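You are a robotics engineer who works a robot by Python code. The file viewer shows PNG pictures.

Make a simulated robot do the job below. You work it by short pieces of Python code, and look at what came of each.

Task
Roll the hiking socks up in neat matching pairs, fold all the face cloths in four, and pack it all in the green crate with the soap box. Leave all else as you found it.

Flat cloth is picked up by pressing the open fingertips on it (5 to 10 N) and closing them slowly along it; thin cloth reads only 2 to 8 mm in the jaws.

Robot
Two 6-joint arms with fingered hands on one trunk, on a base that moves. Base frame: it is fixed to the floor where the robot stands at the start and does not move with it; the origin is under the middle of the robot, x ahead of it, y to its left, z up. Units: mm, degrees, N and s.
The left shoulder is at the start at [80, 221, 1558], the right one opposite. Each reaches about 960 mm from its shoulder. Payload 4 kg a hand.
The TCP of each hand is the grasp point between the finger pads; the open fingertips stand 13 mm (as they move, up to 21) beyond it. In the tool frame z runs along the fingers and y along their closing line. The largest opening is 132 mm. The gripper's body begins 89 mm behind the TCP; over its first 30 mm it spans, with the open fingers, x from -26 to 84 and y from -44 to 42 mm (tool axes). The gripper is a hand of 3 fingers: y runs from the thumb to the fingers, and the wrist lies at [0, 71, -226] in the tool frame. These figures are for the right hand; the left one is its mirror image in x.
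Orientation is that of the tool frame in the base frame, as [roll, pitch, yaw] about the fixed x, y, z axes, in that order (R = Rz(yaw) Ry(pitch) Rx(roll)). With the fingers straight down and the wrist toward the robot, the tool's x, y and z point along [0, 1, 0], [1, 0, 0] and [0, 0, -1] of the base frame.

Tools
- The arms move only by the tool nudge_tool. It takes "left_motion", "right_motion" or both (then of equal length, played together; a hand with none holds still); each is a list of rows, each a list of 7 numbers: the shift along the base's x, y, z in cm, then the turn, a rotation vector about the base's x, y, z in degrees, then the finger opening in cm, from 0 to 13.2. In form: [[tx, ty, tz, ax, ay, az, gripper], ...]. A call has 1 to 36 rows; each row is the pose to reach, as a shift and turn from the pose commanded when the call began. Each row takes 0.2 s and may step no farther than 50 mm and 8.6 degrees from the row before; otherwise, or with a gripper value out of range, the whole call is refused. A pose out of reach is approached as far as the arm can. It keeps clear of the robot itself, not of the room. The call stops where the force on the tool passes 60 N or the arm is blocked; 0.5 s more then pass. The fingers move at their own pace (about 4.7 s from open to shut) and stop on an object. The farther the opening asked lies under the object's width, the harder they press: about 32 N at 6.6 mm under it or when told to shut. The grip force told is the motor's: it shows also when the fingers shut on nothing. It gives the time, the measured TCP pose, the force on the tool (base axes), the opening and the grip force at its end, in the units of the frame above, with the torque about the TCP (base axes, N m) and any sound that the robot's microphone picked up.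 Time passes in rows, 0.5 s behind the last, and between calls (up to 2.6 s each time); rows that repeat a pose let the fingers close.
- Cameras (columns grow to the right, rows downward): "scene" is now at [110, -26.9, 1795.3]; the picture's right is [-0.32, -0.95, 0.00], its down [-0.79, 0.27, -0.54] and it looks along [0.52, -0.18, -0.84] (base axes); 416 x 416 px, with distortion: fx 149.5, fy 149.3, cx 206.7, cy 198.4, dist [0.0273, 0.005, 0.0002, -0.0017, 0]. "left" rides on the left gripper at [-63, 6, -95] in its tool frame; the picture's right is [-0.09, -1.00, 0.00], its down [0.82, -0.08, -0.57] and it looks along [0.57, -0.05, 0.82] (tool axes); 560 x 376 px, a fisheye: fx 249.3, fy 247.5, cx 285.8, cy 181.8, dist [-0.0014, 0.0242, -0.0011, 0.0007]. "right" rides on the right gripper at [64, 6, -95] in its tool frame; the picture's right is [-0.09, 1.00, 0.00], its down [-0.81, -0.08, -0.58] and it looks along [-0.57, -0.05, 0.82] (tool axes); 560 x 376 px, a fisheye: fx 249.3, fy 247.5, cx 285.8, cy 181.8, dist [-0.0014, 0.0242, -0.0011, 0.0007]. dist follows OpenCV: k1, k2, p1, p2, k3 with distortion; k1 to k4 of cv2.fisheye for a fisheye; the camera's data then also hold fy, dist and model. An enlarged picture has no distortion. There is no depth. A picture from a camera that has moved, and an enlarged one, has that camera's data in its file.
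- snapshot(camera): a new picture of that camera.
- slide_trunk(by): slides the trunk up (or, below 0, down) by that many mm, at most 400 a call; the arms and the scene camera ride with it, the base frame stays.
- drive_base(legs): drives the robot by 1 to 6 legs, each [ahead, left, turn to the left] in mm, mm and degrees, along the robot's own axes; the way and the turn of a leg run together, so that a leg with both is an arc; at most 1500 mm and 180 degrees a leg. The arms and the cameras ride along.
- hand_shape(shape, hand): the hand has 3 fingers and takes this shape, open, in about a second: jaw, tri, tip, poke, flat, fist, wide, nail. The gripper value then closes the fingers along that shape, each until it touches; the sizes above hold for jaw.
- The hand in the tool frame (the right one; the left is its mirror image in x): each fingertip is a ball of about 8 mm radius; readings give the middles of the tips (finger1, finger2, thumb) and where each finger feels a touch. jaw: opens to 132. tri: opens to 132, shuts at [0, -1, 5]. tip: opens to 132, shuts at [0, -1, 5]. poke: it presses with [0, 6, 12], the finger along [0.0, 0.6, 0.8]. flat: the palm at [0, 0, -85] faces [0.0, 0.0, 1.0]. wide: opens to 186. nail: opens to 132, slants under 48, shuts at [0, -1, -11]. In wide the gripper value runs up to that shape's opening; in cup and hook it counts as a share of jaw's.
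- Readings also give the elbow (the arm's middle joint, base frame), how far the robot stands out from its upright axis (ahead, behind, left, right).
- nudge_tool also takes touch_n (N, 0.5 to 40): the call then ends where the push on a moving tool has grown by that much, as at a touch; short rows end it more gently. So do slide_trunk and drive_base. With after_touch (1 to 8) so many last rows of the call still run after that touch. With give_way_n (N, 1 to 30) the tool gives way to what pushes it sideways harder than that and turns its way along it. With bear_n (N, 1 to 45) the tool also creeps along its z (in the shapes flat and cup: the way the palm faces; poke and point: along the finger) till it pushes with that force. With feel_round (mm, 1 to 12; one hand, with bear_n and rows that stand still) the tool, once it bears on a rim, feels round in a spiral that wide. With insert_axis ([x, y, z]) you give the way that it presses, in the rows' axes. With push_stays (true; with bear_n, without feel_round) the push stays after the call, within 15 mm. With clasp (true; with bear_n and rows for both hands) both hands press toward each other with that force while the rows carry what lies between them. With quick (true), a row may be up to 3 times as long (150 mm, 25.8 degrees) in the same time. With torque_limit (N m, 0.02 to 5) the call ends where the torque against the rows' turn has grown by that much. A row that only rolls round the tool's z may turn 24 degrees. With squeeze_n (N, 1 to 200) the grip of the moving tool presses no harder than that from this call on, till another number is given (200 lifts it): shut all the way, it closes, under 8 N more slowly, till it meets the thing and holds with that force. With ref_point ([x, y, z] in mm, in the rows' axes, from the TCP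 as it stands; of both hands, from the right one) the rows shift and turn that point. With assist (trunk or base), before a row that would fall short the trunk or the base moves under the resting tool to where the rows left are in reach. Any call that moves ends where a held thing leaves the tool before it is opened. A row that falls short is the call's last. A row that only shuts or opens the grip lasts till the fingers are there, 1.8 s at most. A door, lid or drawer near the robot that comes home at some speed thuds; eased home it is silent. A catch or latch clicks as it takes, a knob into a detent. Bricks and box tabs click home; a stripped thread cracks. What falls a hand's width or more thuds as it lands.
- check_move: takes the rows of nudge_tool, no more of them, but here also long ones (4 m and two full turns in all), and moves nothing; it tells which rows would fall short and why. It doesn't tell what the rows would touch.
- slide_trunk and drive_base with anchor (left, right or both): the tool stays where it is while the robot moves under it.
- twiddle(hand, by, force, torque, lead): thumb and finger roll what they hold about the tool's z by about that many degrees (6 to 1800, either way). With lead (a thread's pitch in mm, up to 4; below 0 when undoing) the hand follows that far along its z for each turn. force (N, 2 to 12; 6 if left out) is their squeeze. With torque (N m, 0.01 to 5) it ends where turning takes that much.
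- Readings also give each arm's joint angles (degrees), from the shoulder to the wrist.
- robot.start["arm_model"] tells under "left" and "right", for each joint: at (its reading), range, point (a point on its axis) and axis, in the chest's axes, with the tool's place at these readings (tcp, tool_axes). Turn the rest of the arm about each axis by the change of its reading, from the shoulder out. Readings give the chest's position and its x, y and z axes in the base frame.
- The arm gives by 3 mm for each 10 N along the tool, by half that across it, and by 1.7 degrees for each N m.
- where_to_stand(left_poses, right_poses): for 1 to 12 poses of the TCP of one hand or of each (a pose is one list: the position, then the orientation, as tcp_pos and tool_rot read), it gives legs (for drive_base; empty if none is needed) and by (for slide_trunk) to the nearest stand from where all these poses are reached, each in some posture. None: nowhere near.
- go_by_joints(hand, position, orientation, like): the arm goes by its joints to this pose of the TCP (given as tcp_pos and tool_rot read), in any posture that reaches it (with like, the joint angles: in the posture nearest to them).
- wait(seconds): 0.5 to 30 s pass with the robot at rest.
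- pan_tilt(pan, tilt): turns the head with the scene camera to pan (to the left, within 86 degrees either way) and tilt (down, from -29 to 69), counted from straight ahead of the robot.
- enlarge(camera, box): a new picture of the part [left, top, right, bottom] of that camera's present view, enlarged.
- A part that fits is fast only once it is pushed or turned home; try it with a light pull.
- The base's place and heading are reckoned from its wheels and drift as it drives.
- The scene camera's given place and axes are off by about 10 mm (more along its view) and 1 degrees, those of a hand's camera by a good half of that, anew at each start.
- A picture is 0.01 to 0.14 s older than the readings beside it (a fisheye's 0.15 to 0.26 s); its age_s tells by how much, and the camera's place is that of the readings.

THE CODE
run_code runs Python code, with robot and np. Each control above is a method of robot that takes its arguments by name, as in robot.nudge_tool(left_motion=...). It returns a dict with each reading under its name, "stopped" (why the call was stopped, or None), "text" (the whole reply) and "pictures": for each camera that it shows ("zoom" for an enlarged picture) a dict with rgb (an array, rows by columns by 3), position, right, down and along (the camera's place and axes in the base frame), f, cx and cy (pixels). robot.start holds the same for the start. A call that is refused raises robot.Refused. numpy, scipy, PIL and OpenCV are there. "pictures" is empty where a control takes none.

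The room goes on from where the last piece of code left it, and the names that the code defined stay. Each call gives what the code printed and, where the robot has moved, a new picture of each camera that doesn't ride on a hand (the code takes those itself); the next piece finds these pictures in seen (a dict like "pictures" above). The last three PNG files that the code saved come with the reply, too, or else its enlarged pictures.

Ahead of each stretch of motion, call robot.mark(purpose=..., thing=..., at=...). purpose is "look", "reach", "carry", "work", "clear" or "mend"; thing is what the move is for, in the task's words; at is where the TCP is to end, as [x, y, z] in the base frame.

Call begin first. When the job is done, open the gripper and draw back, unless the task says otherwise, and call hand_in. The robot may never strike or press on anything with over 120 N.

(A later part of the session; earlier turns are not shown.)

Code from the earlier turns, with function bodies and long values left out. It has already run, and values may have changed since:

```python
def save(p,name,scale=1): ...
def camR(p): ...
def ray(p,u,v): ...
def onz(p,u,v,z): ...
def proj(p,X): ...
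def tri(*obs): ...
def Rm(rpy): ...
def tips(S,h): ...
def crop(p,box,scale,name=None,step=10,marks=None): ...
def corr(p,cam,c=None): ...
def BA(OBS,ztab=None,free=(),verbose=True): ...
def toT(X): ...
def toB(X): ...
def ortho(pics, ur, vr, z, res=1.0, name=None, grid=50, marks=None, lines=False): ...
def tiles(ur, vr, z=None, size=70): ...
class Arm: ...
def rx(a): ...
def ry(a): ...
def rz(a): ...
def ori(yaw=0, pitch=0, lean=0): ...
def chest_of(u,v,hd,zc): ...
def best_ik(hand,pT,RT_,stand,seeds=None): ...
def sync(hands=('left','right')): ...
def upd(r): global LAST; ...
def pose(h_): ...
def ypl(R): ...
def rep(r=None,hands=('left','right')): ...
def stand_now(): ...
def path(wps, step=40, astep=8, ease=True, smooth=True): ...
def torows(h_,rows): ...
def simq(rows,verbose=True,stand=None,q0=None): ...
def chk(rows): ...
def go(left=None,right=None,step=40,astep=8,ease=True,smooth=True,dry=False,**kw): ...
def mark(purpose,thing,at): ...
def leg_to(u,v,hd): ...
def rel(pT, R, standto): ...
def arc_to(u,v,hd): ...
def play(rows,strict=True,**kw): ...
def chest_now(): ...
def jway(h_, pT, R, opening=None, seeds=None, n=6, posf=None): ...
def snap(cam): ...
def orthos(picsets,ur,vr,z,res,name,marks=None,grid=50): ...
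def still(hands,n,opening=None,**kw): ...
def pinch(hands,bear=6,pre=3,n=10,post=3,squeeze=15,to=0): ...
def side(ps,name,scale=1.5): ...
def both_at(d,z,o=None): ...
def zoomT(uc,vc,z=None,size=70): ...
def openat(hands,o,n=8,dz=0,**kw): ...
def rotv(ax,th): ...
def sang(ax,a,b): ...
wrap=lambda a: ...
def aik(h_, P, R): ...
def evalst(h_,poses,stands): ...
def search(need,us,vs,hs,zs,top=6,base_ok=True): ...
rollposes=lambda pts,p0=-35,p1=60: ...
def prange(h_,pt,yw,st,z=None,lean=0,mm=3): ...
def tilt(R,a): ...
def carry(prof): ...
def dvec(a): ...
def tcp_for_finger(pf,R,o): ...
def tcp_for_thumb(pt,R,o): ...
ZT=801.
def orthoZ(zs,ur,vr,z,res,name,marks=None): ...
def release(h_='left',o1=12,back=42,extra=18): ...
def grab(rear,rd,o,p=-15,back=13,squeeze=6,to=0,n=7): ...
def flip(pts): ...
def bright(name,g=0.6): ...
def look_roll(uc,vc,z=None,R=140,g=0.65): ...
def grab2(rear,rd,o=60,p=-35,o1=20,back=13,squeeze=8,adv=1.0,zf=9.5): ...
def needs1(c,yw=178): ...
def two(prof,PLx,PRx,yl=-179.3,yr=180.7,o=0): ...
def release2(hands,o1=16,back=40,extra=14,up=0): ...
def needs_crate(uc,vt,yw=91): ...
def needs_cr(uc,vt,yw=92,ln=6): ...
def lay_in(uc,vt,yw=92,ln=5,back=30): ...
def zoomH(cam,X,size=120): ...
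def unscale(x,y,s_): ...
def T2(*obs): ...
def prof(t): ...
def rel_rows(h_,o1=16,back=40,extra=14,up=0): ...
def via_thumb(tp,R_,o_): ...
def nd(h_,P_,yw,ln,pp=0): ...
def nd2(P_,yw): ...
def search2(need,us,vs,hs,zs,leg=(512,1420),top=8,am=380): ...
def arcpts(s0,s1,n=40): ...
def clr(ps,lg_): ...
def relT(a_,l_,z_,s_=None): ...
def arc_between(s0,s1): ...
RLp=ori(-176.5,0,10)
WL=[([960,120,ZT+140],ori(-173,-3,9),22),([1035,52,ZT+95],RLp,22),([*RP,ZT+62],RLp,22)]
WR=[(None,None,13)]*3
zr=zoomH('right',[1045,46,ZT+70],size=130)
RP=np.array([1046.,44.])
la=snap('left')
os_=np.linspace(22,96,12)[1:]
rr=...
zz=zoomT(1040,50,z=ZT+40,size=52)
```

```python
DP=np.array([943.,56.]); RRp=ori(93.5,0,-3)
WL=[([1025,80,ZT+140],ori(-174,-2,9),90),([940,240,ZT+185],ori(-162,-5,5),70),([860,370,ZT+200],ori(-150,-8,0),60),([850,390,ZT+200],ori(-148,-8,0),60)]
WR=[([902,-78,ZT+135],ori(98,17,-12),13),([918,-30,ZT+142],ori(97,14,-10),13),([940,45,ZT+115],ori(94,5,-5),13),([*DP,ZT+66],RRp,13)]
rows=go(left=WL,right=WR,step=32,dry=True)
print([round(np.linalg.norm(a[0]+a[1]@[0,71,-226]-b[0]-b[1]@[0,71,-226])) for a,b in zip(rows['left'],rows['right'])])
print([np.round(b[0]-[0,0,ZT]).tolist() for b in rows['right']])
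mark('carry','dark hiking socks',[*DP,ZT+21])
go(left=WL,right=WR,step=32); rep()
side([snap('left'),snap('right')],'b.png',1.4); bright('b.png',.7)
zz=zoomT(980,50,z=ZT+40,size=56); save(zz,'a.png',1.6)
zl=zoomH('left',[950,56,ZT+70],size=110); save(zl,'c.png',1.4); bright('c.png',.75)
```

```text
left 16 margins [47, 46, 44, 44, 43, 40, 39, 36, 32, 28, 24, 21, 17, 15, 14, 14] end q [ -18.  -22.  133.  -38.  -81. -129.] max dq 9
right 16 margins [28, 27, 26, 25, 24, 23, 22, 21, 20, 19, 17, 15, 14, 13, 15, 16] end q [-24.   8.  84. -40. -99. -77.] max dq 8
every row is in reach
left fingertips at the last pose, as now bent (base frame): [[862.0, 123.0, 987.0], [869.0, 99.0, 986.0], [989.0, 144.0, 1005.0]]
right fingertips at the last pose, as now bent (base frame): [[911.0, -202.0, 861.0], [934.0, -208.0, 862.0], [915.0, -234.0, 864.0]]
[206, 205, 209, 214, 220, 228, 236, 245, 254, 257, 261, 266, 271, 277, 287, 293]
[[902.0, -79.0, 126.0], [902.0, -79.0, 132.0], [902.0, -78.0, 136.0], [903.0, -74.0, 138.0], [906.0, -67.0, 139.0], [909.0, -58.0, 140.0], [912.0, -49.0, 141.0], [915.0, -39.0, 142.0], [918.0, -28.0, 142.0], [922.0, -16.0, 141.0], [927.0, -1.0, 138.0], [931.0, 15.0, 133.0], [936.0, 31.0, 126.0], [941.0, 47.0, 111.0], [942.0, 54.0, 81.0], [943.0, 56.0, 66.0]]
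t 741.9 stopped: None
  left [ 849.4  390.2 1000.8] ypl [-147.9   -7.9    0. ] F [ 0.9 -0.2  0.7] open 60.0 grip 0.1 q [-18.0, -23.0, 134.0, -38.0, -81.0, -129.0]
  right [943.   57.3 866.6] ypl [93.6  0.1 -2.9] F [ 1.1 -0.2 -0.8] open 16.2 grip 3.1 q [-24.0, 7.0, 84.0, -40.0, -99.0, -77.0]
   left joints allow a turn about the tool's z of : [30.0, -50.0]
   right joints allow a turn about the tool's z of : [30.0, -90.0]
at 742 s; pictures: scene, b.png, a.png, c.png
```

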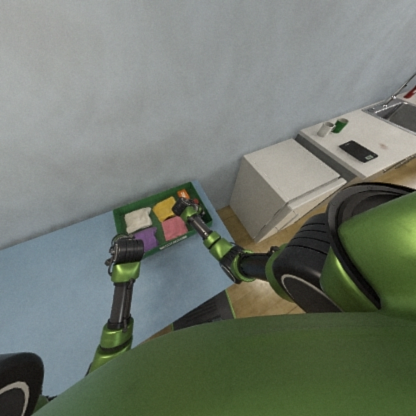

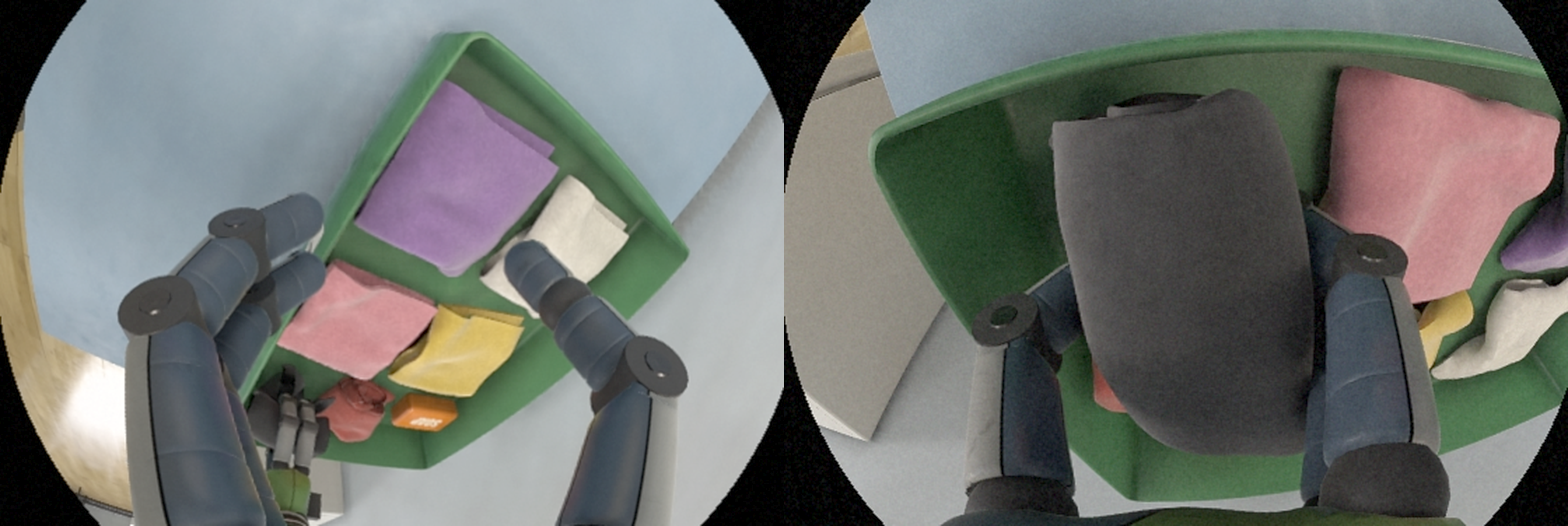

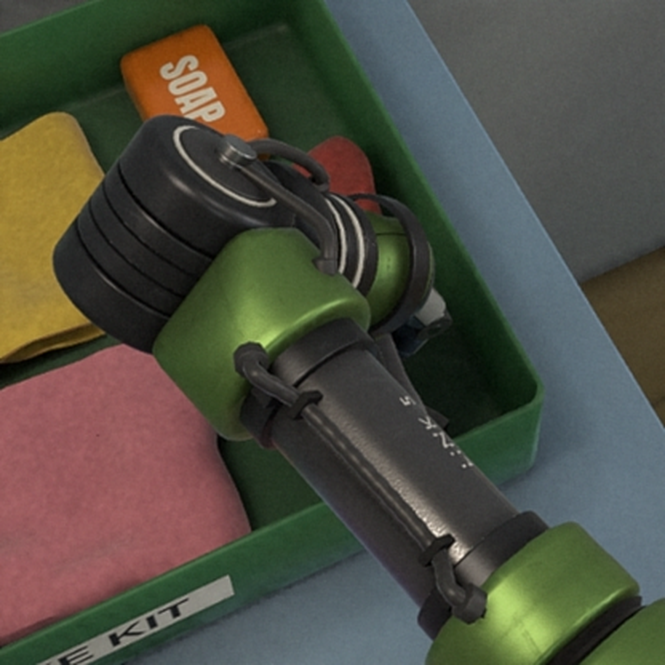

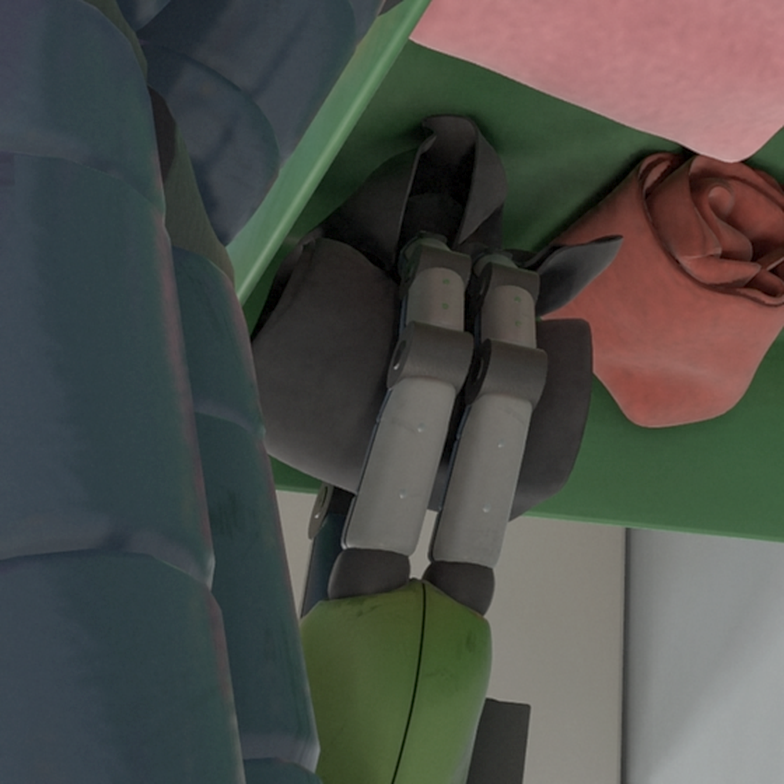

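```python
r=go(right=[([945,58,ZT+50],RRp,13),([945,50,ZT+21.5],RRp,13)],step=7,ease=False,touch_n=5); rep(hands=['right'])
side([snap('right')],'b.png',1.4); bright('b.png',.7)
zl=zoomH('left',[950,56,ZT+40],size=100); save(zl,'c.png',1.4); bright('c.png',.7)
```

```text
t 744.3 stopped: None
  right [944.9  50.3 822.7] ypl [93.6  0.1 -2.9] F [1.  0.9 1.4] open 16.2 grip 2.8 q [-23.0, 8.0, 76.0, -39.0, -92.0, -73.0]
   right joints allow a turn about the tool's z of : [60.0, -90.0]
at 747 s; pictures: scene, b.png, c.png
```

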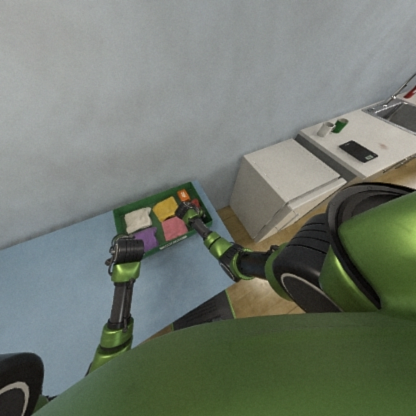

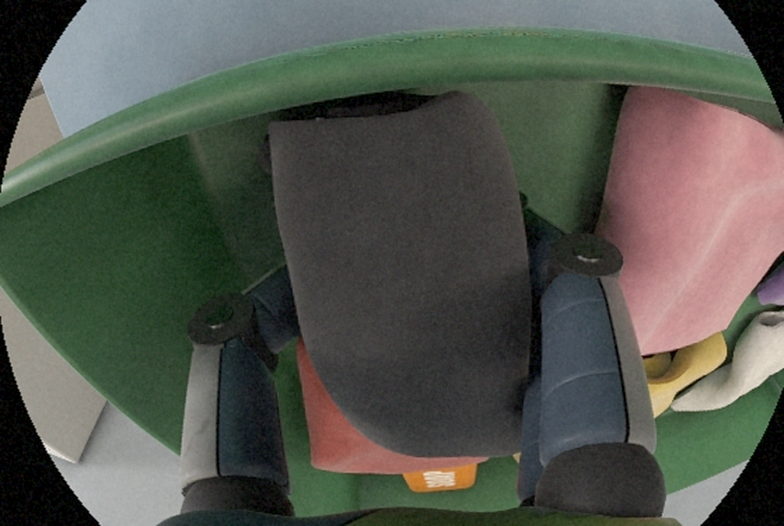

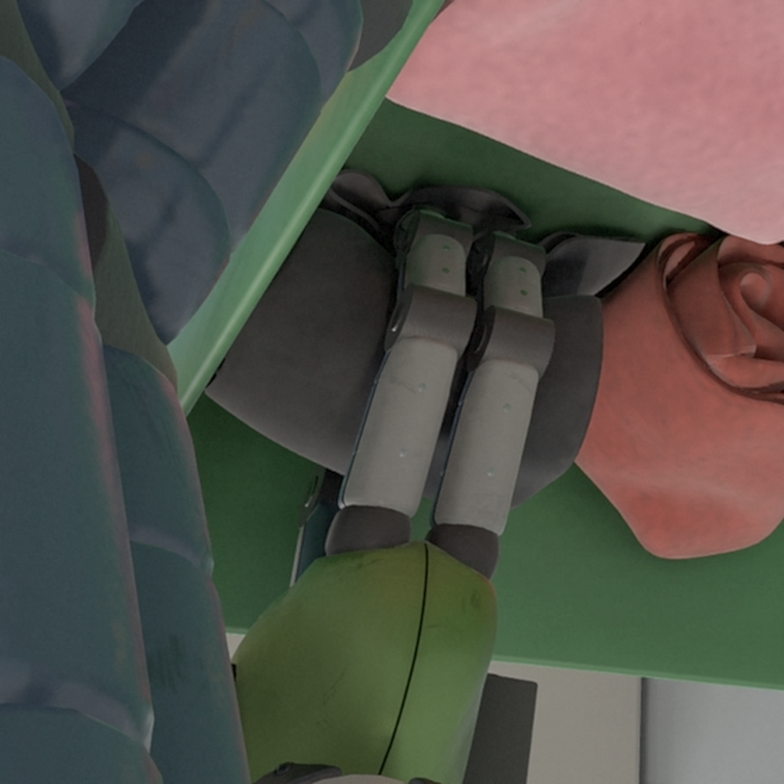

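```python
mark('clear','dark hiking socks',[945,57,ZT+25])
os_=np.linspace(16,86,11)[1:]
play({'right':[(np.array([945,50,ZT+24.5]),RRp,19.)]+[(np.array([945,50+7*(o-16)/70,ZT+24.5]),RRp,float(o)) for o in list(os_)+[86]]},strict=False); rep(hands=['right'])
side([snap('right')],'b.png',1.6); bright('b.png',.65)
zl=zoomH('left',[950,66,ZT+30],size=100); save(zl,'c.png',1.4); bright('c.png',.7)
```

```text
t 751.7 stopped: None
  right [944.9  57.  825.6] ypl [93.6  0.1 -2.9] F [ 0.7 -0.2 -0.6] open 84.9 grip 0.1 q [-24.0, 9.0, 76.0, -39.0, -93.0, -72.0]
   right joints allow a turn about the tool's z of : [50.0, -90.0]
at 754 s; pictures: scene, b.png, c.png
```

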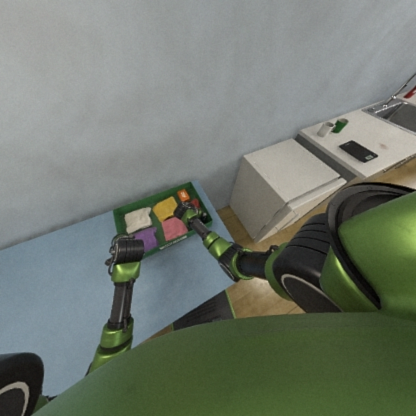

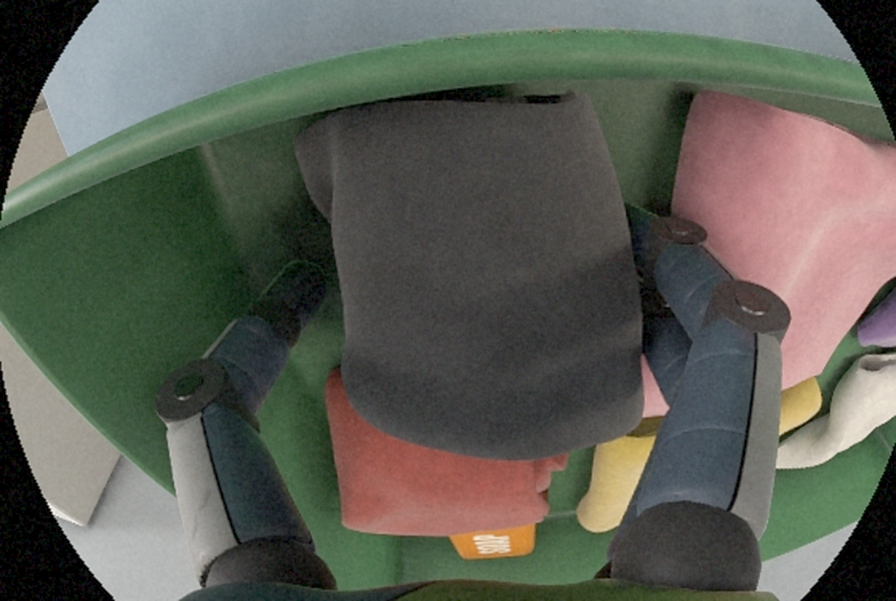

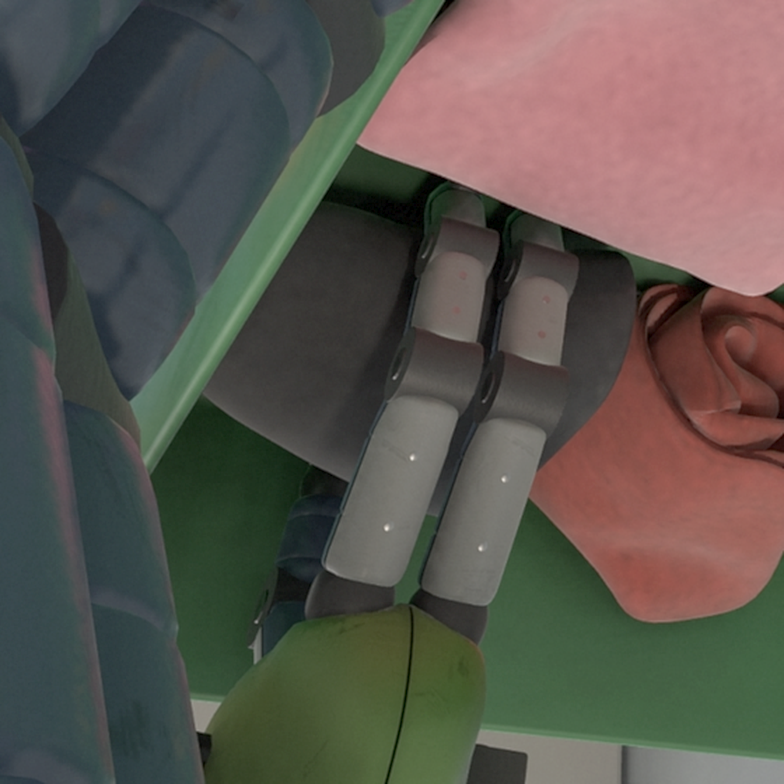

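```python
mark('clear','dark hiking socks',[943,70,ZT+95])
rr=[(np.array([945,v_,ZT+z_]),RRp,o_) for v_,z_,o_ in ((61,27,88),(64,33,92),(66,41,96),(68,51,100),(69,64,102),(69,79,102),(68,95,102))]
play({'right':rr}); rep(hands=['right'])
side([snap('right')],'b.png',1.8); bright('b.png',.65)
zl=zoomH('left',[960,66,ZT+25],size=90); save(zl,'c.png',1.4); bright('c.png',.7)
```

```text
t 756.7 stopped: None
  right [944.7  68.5 895.1] ypl [93.6  0.1 -2.9] F [ 0.5  0.  -0.9] open 102.3 grip 0.0 q [-26.0, 8.0, 88.0, -40.0, -104.0, -79.0]
   right joints allow a turn about the tool's z of : [20.0, -90.0]
at 757 s; pictures: scene, b.png, c.png
```

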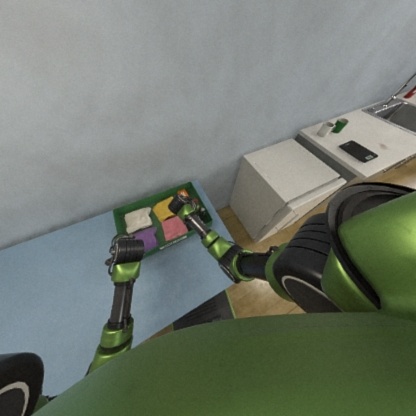

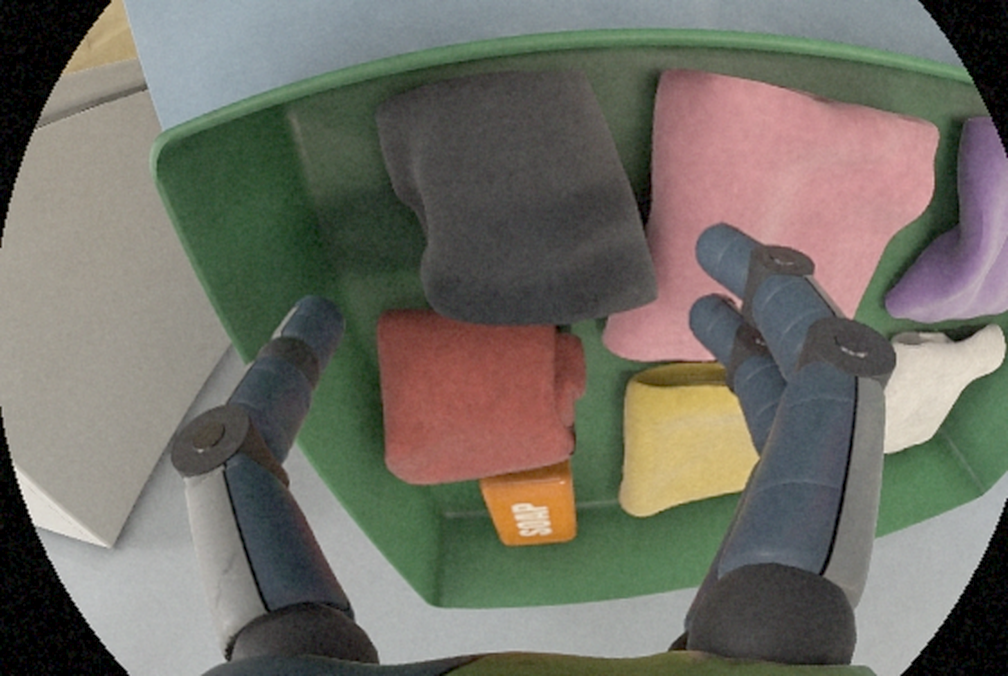

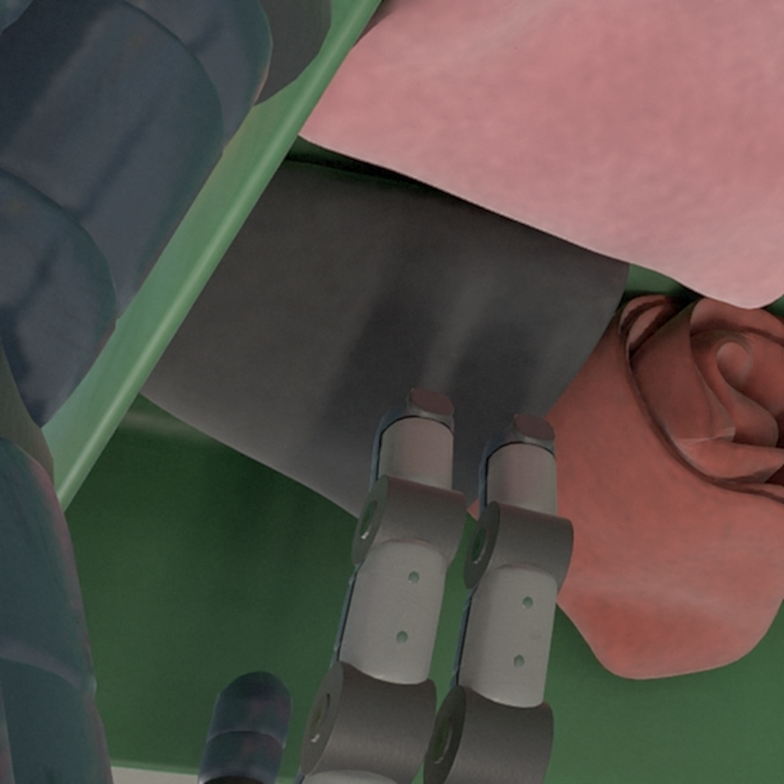

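```python
W=[([935,50,ZT+140],ori(95,14,-8),100),([870,-70,ZT+185],ori(102,34,-14),100)]
rows=go(right=W,step=34,dry=True)
mark('clear','hiking socks',W[-1][0])
go(right=W,step=34); rep()
T=tiles((840,1230),(-60,300),size=40)
ortho(T,(840,1230),(-60,300),ZT+20,res=.4,name='a.png',grid=50); bright('a.png',.75)
zr=zoomH('right',[980,66,ZT+25],size=190); save(zr,'b.png',1.7); bright('b.png',.65)
zl=zoomH('left',[980,66,ZT+25],size=100); save(zl,'c.png',1.5); bright('c.png',.65)
```

```text
right 8 margins [12, 13, 14, 15, 15, 15, 15, 15] end q [  18.   -5.  117.    1. -100. -116.] max dq 8
every row is in reach
right fingertips at the last pose, as now bent (base frame): [[806.0, -265.0, 1012.0], [829.0, -270.0, 1017.0], [809.0, -367.0, 949.0]]
t 759.2 stopped: None
  left [ 849.4  389.5 1000.9] ypl [-147.9   -7.9    0. ] F [ 0.9 -0.2  0.7] open 60.0 grip 0.1 q [-18.0, -23.0, 134.0, -38.0, -81.0, -129.0]
  right [869.8 -70.1 985.4] ypl [102.1  34.1 -14.2] F [ 0.4 -0.3 -0.9] open 100.5 grip 0.0 q [18.0, -6.0, 118.0, 1.0, -100.0, -116.0]
   right joints allow a turn about the tool's z of : [20.0, -50.0]
at 759 s; pictures: scene, a.png, b.png, c.png
```

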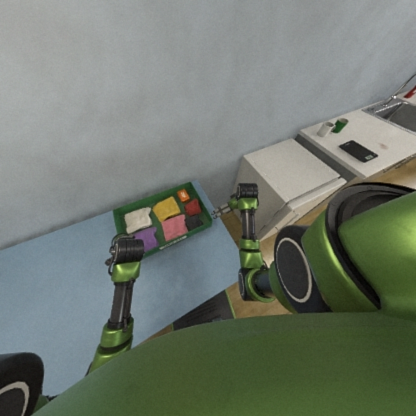

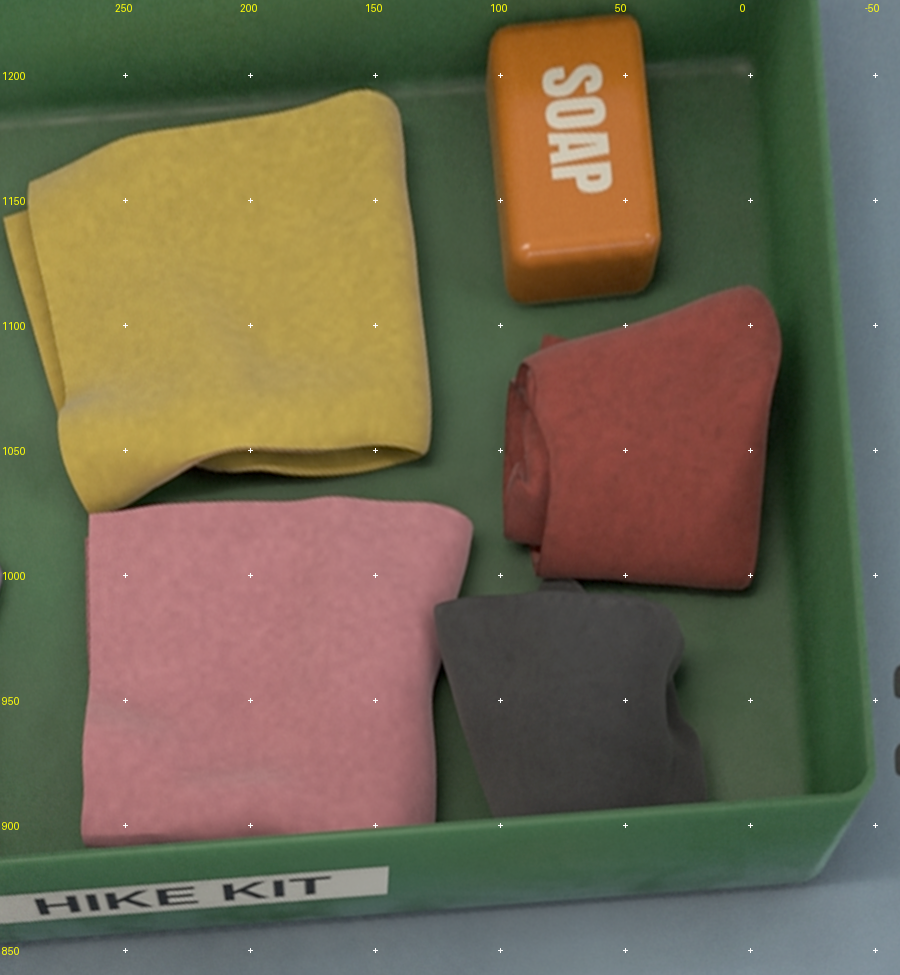

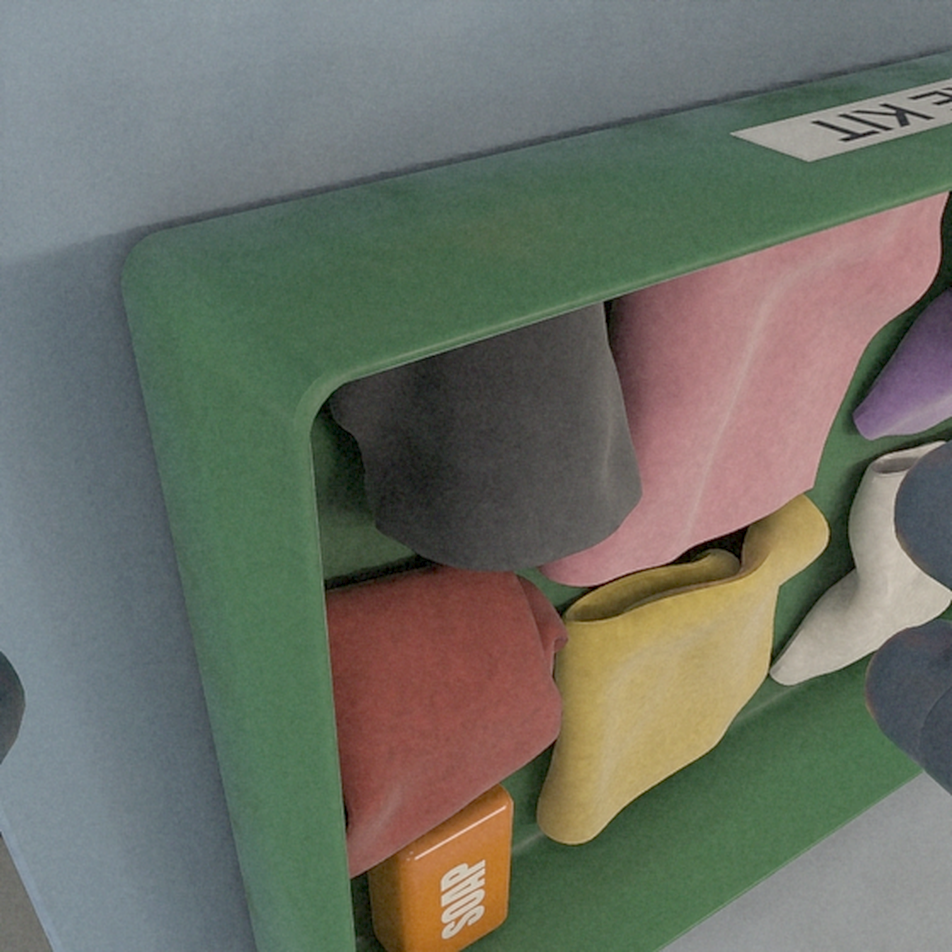

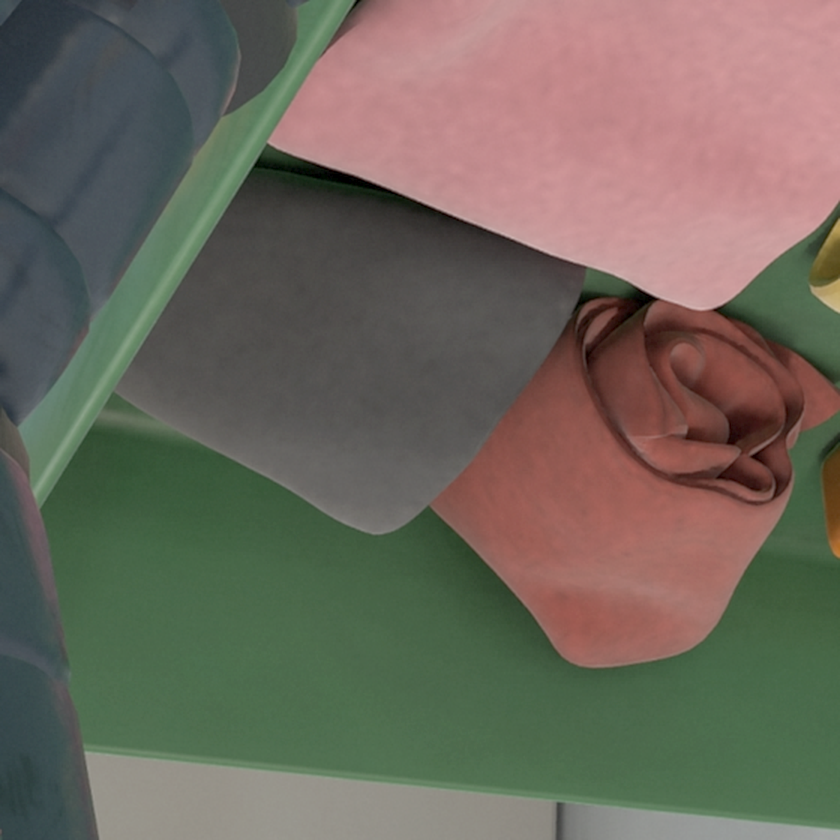

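```python
mark('clear','green crate',[670,-55,ZT+185])
r=upd(robot.drive_base(legs=[[-190,0,0]])); sync(); print(r['stopped'],stand_now()); rep()
T=tiles((820,1250),(-110,540),size=52)
ortho(T,(820,1250),(-110,540),ZT+15,res=.55,name='a.png',grid=50)
save(snap('scene'),'b.png',2.4)
T=tiles((470,1260),(-130,1480),size=110)
ortho(T,(450,1280),(-150,1500),ZT,res=1.35,name='c.png',grid=100);
```

```text
None (np.float64(274.9322962096783), np.float64(222.5797890664686), np.float64(-4.627282510325571), 1488.6)
t 761.7 stopped: None
  left [ 663.6  406.5 1000.6] ypl [-147.8   -7.9    0. ] F [ 0.6 -0.2  0.2] open 60.0 grip 0.1 q [-18.0, -23.0, 134.0, -38.0, -81.0, -129.0]
  right [685.5 -53.2 985.3] ypl [102.3  34.  -14. ] F [ 0.4 -0.3 -0.9] open 100.5 grip 0.1 q [18.0, -6.0, 118.0, 0.0, -100.0, -116.0]
at 762 s; pictures: scene, a.png, b.png, c.png
```

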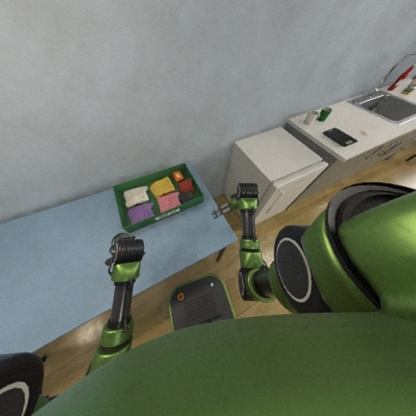

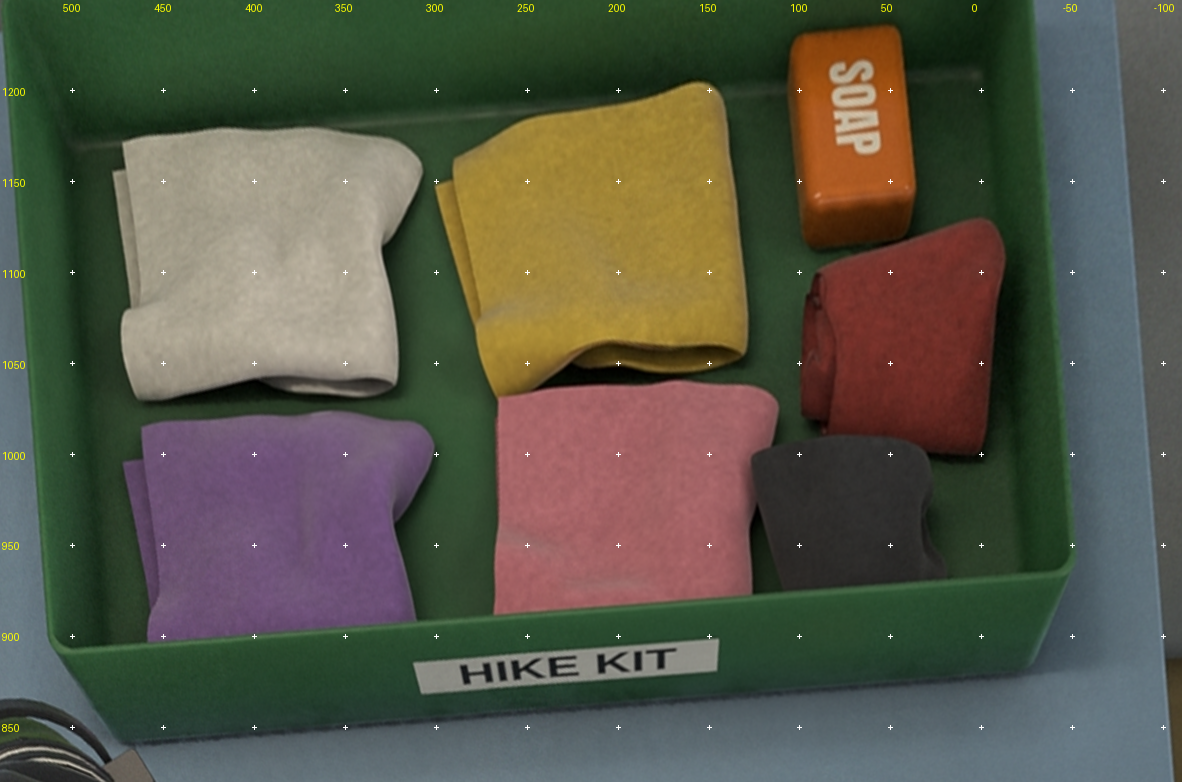

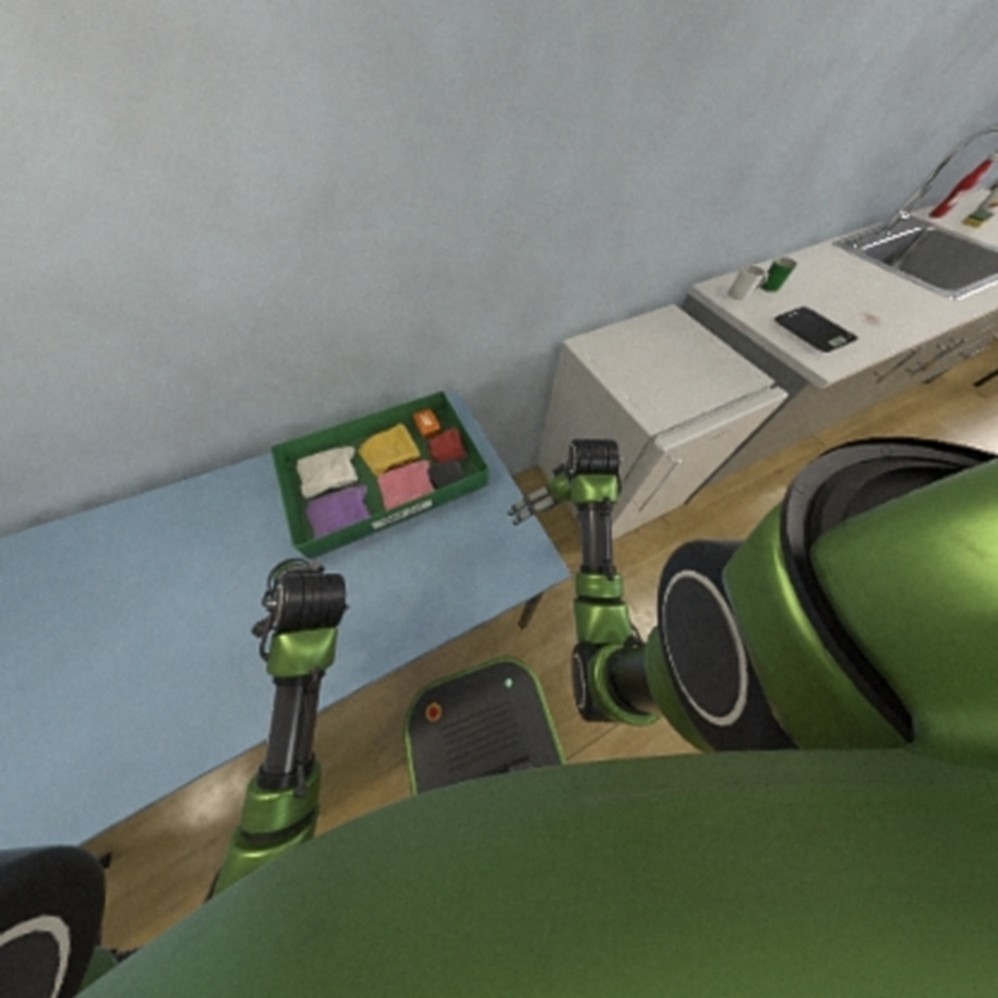

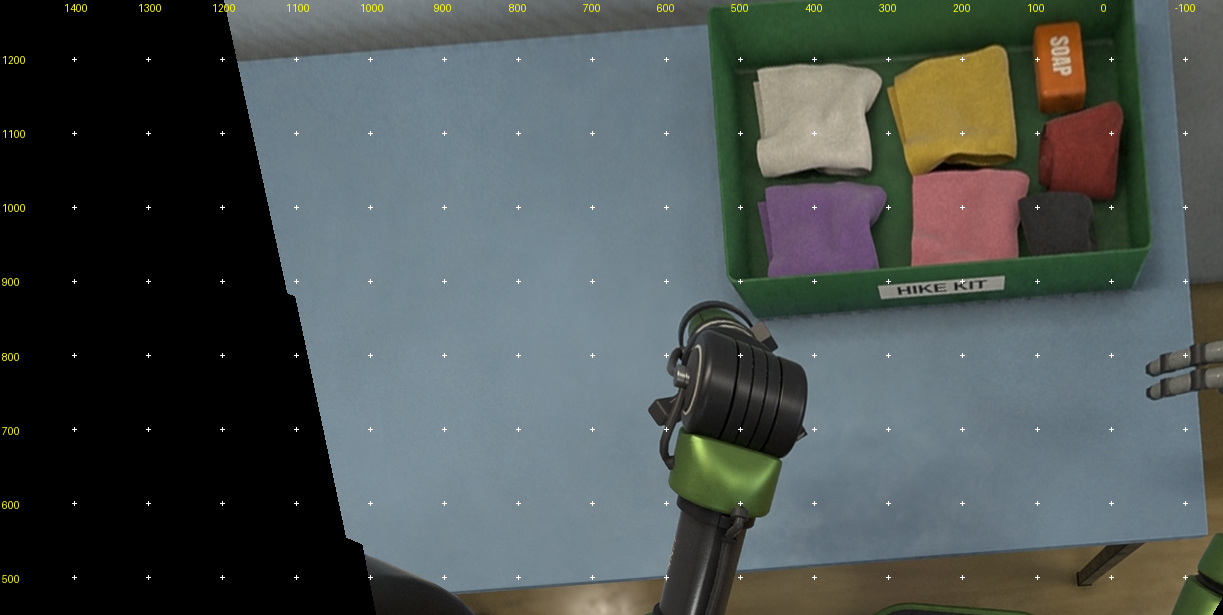

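Request:
hand_in()

```text
Handed in.
```

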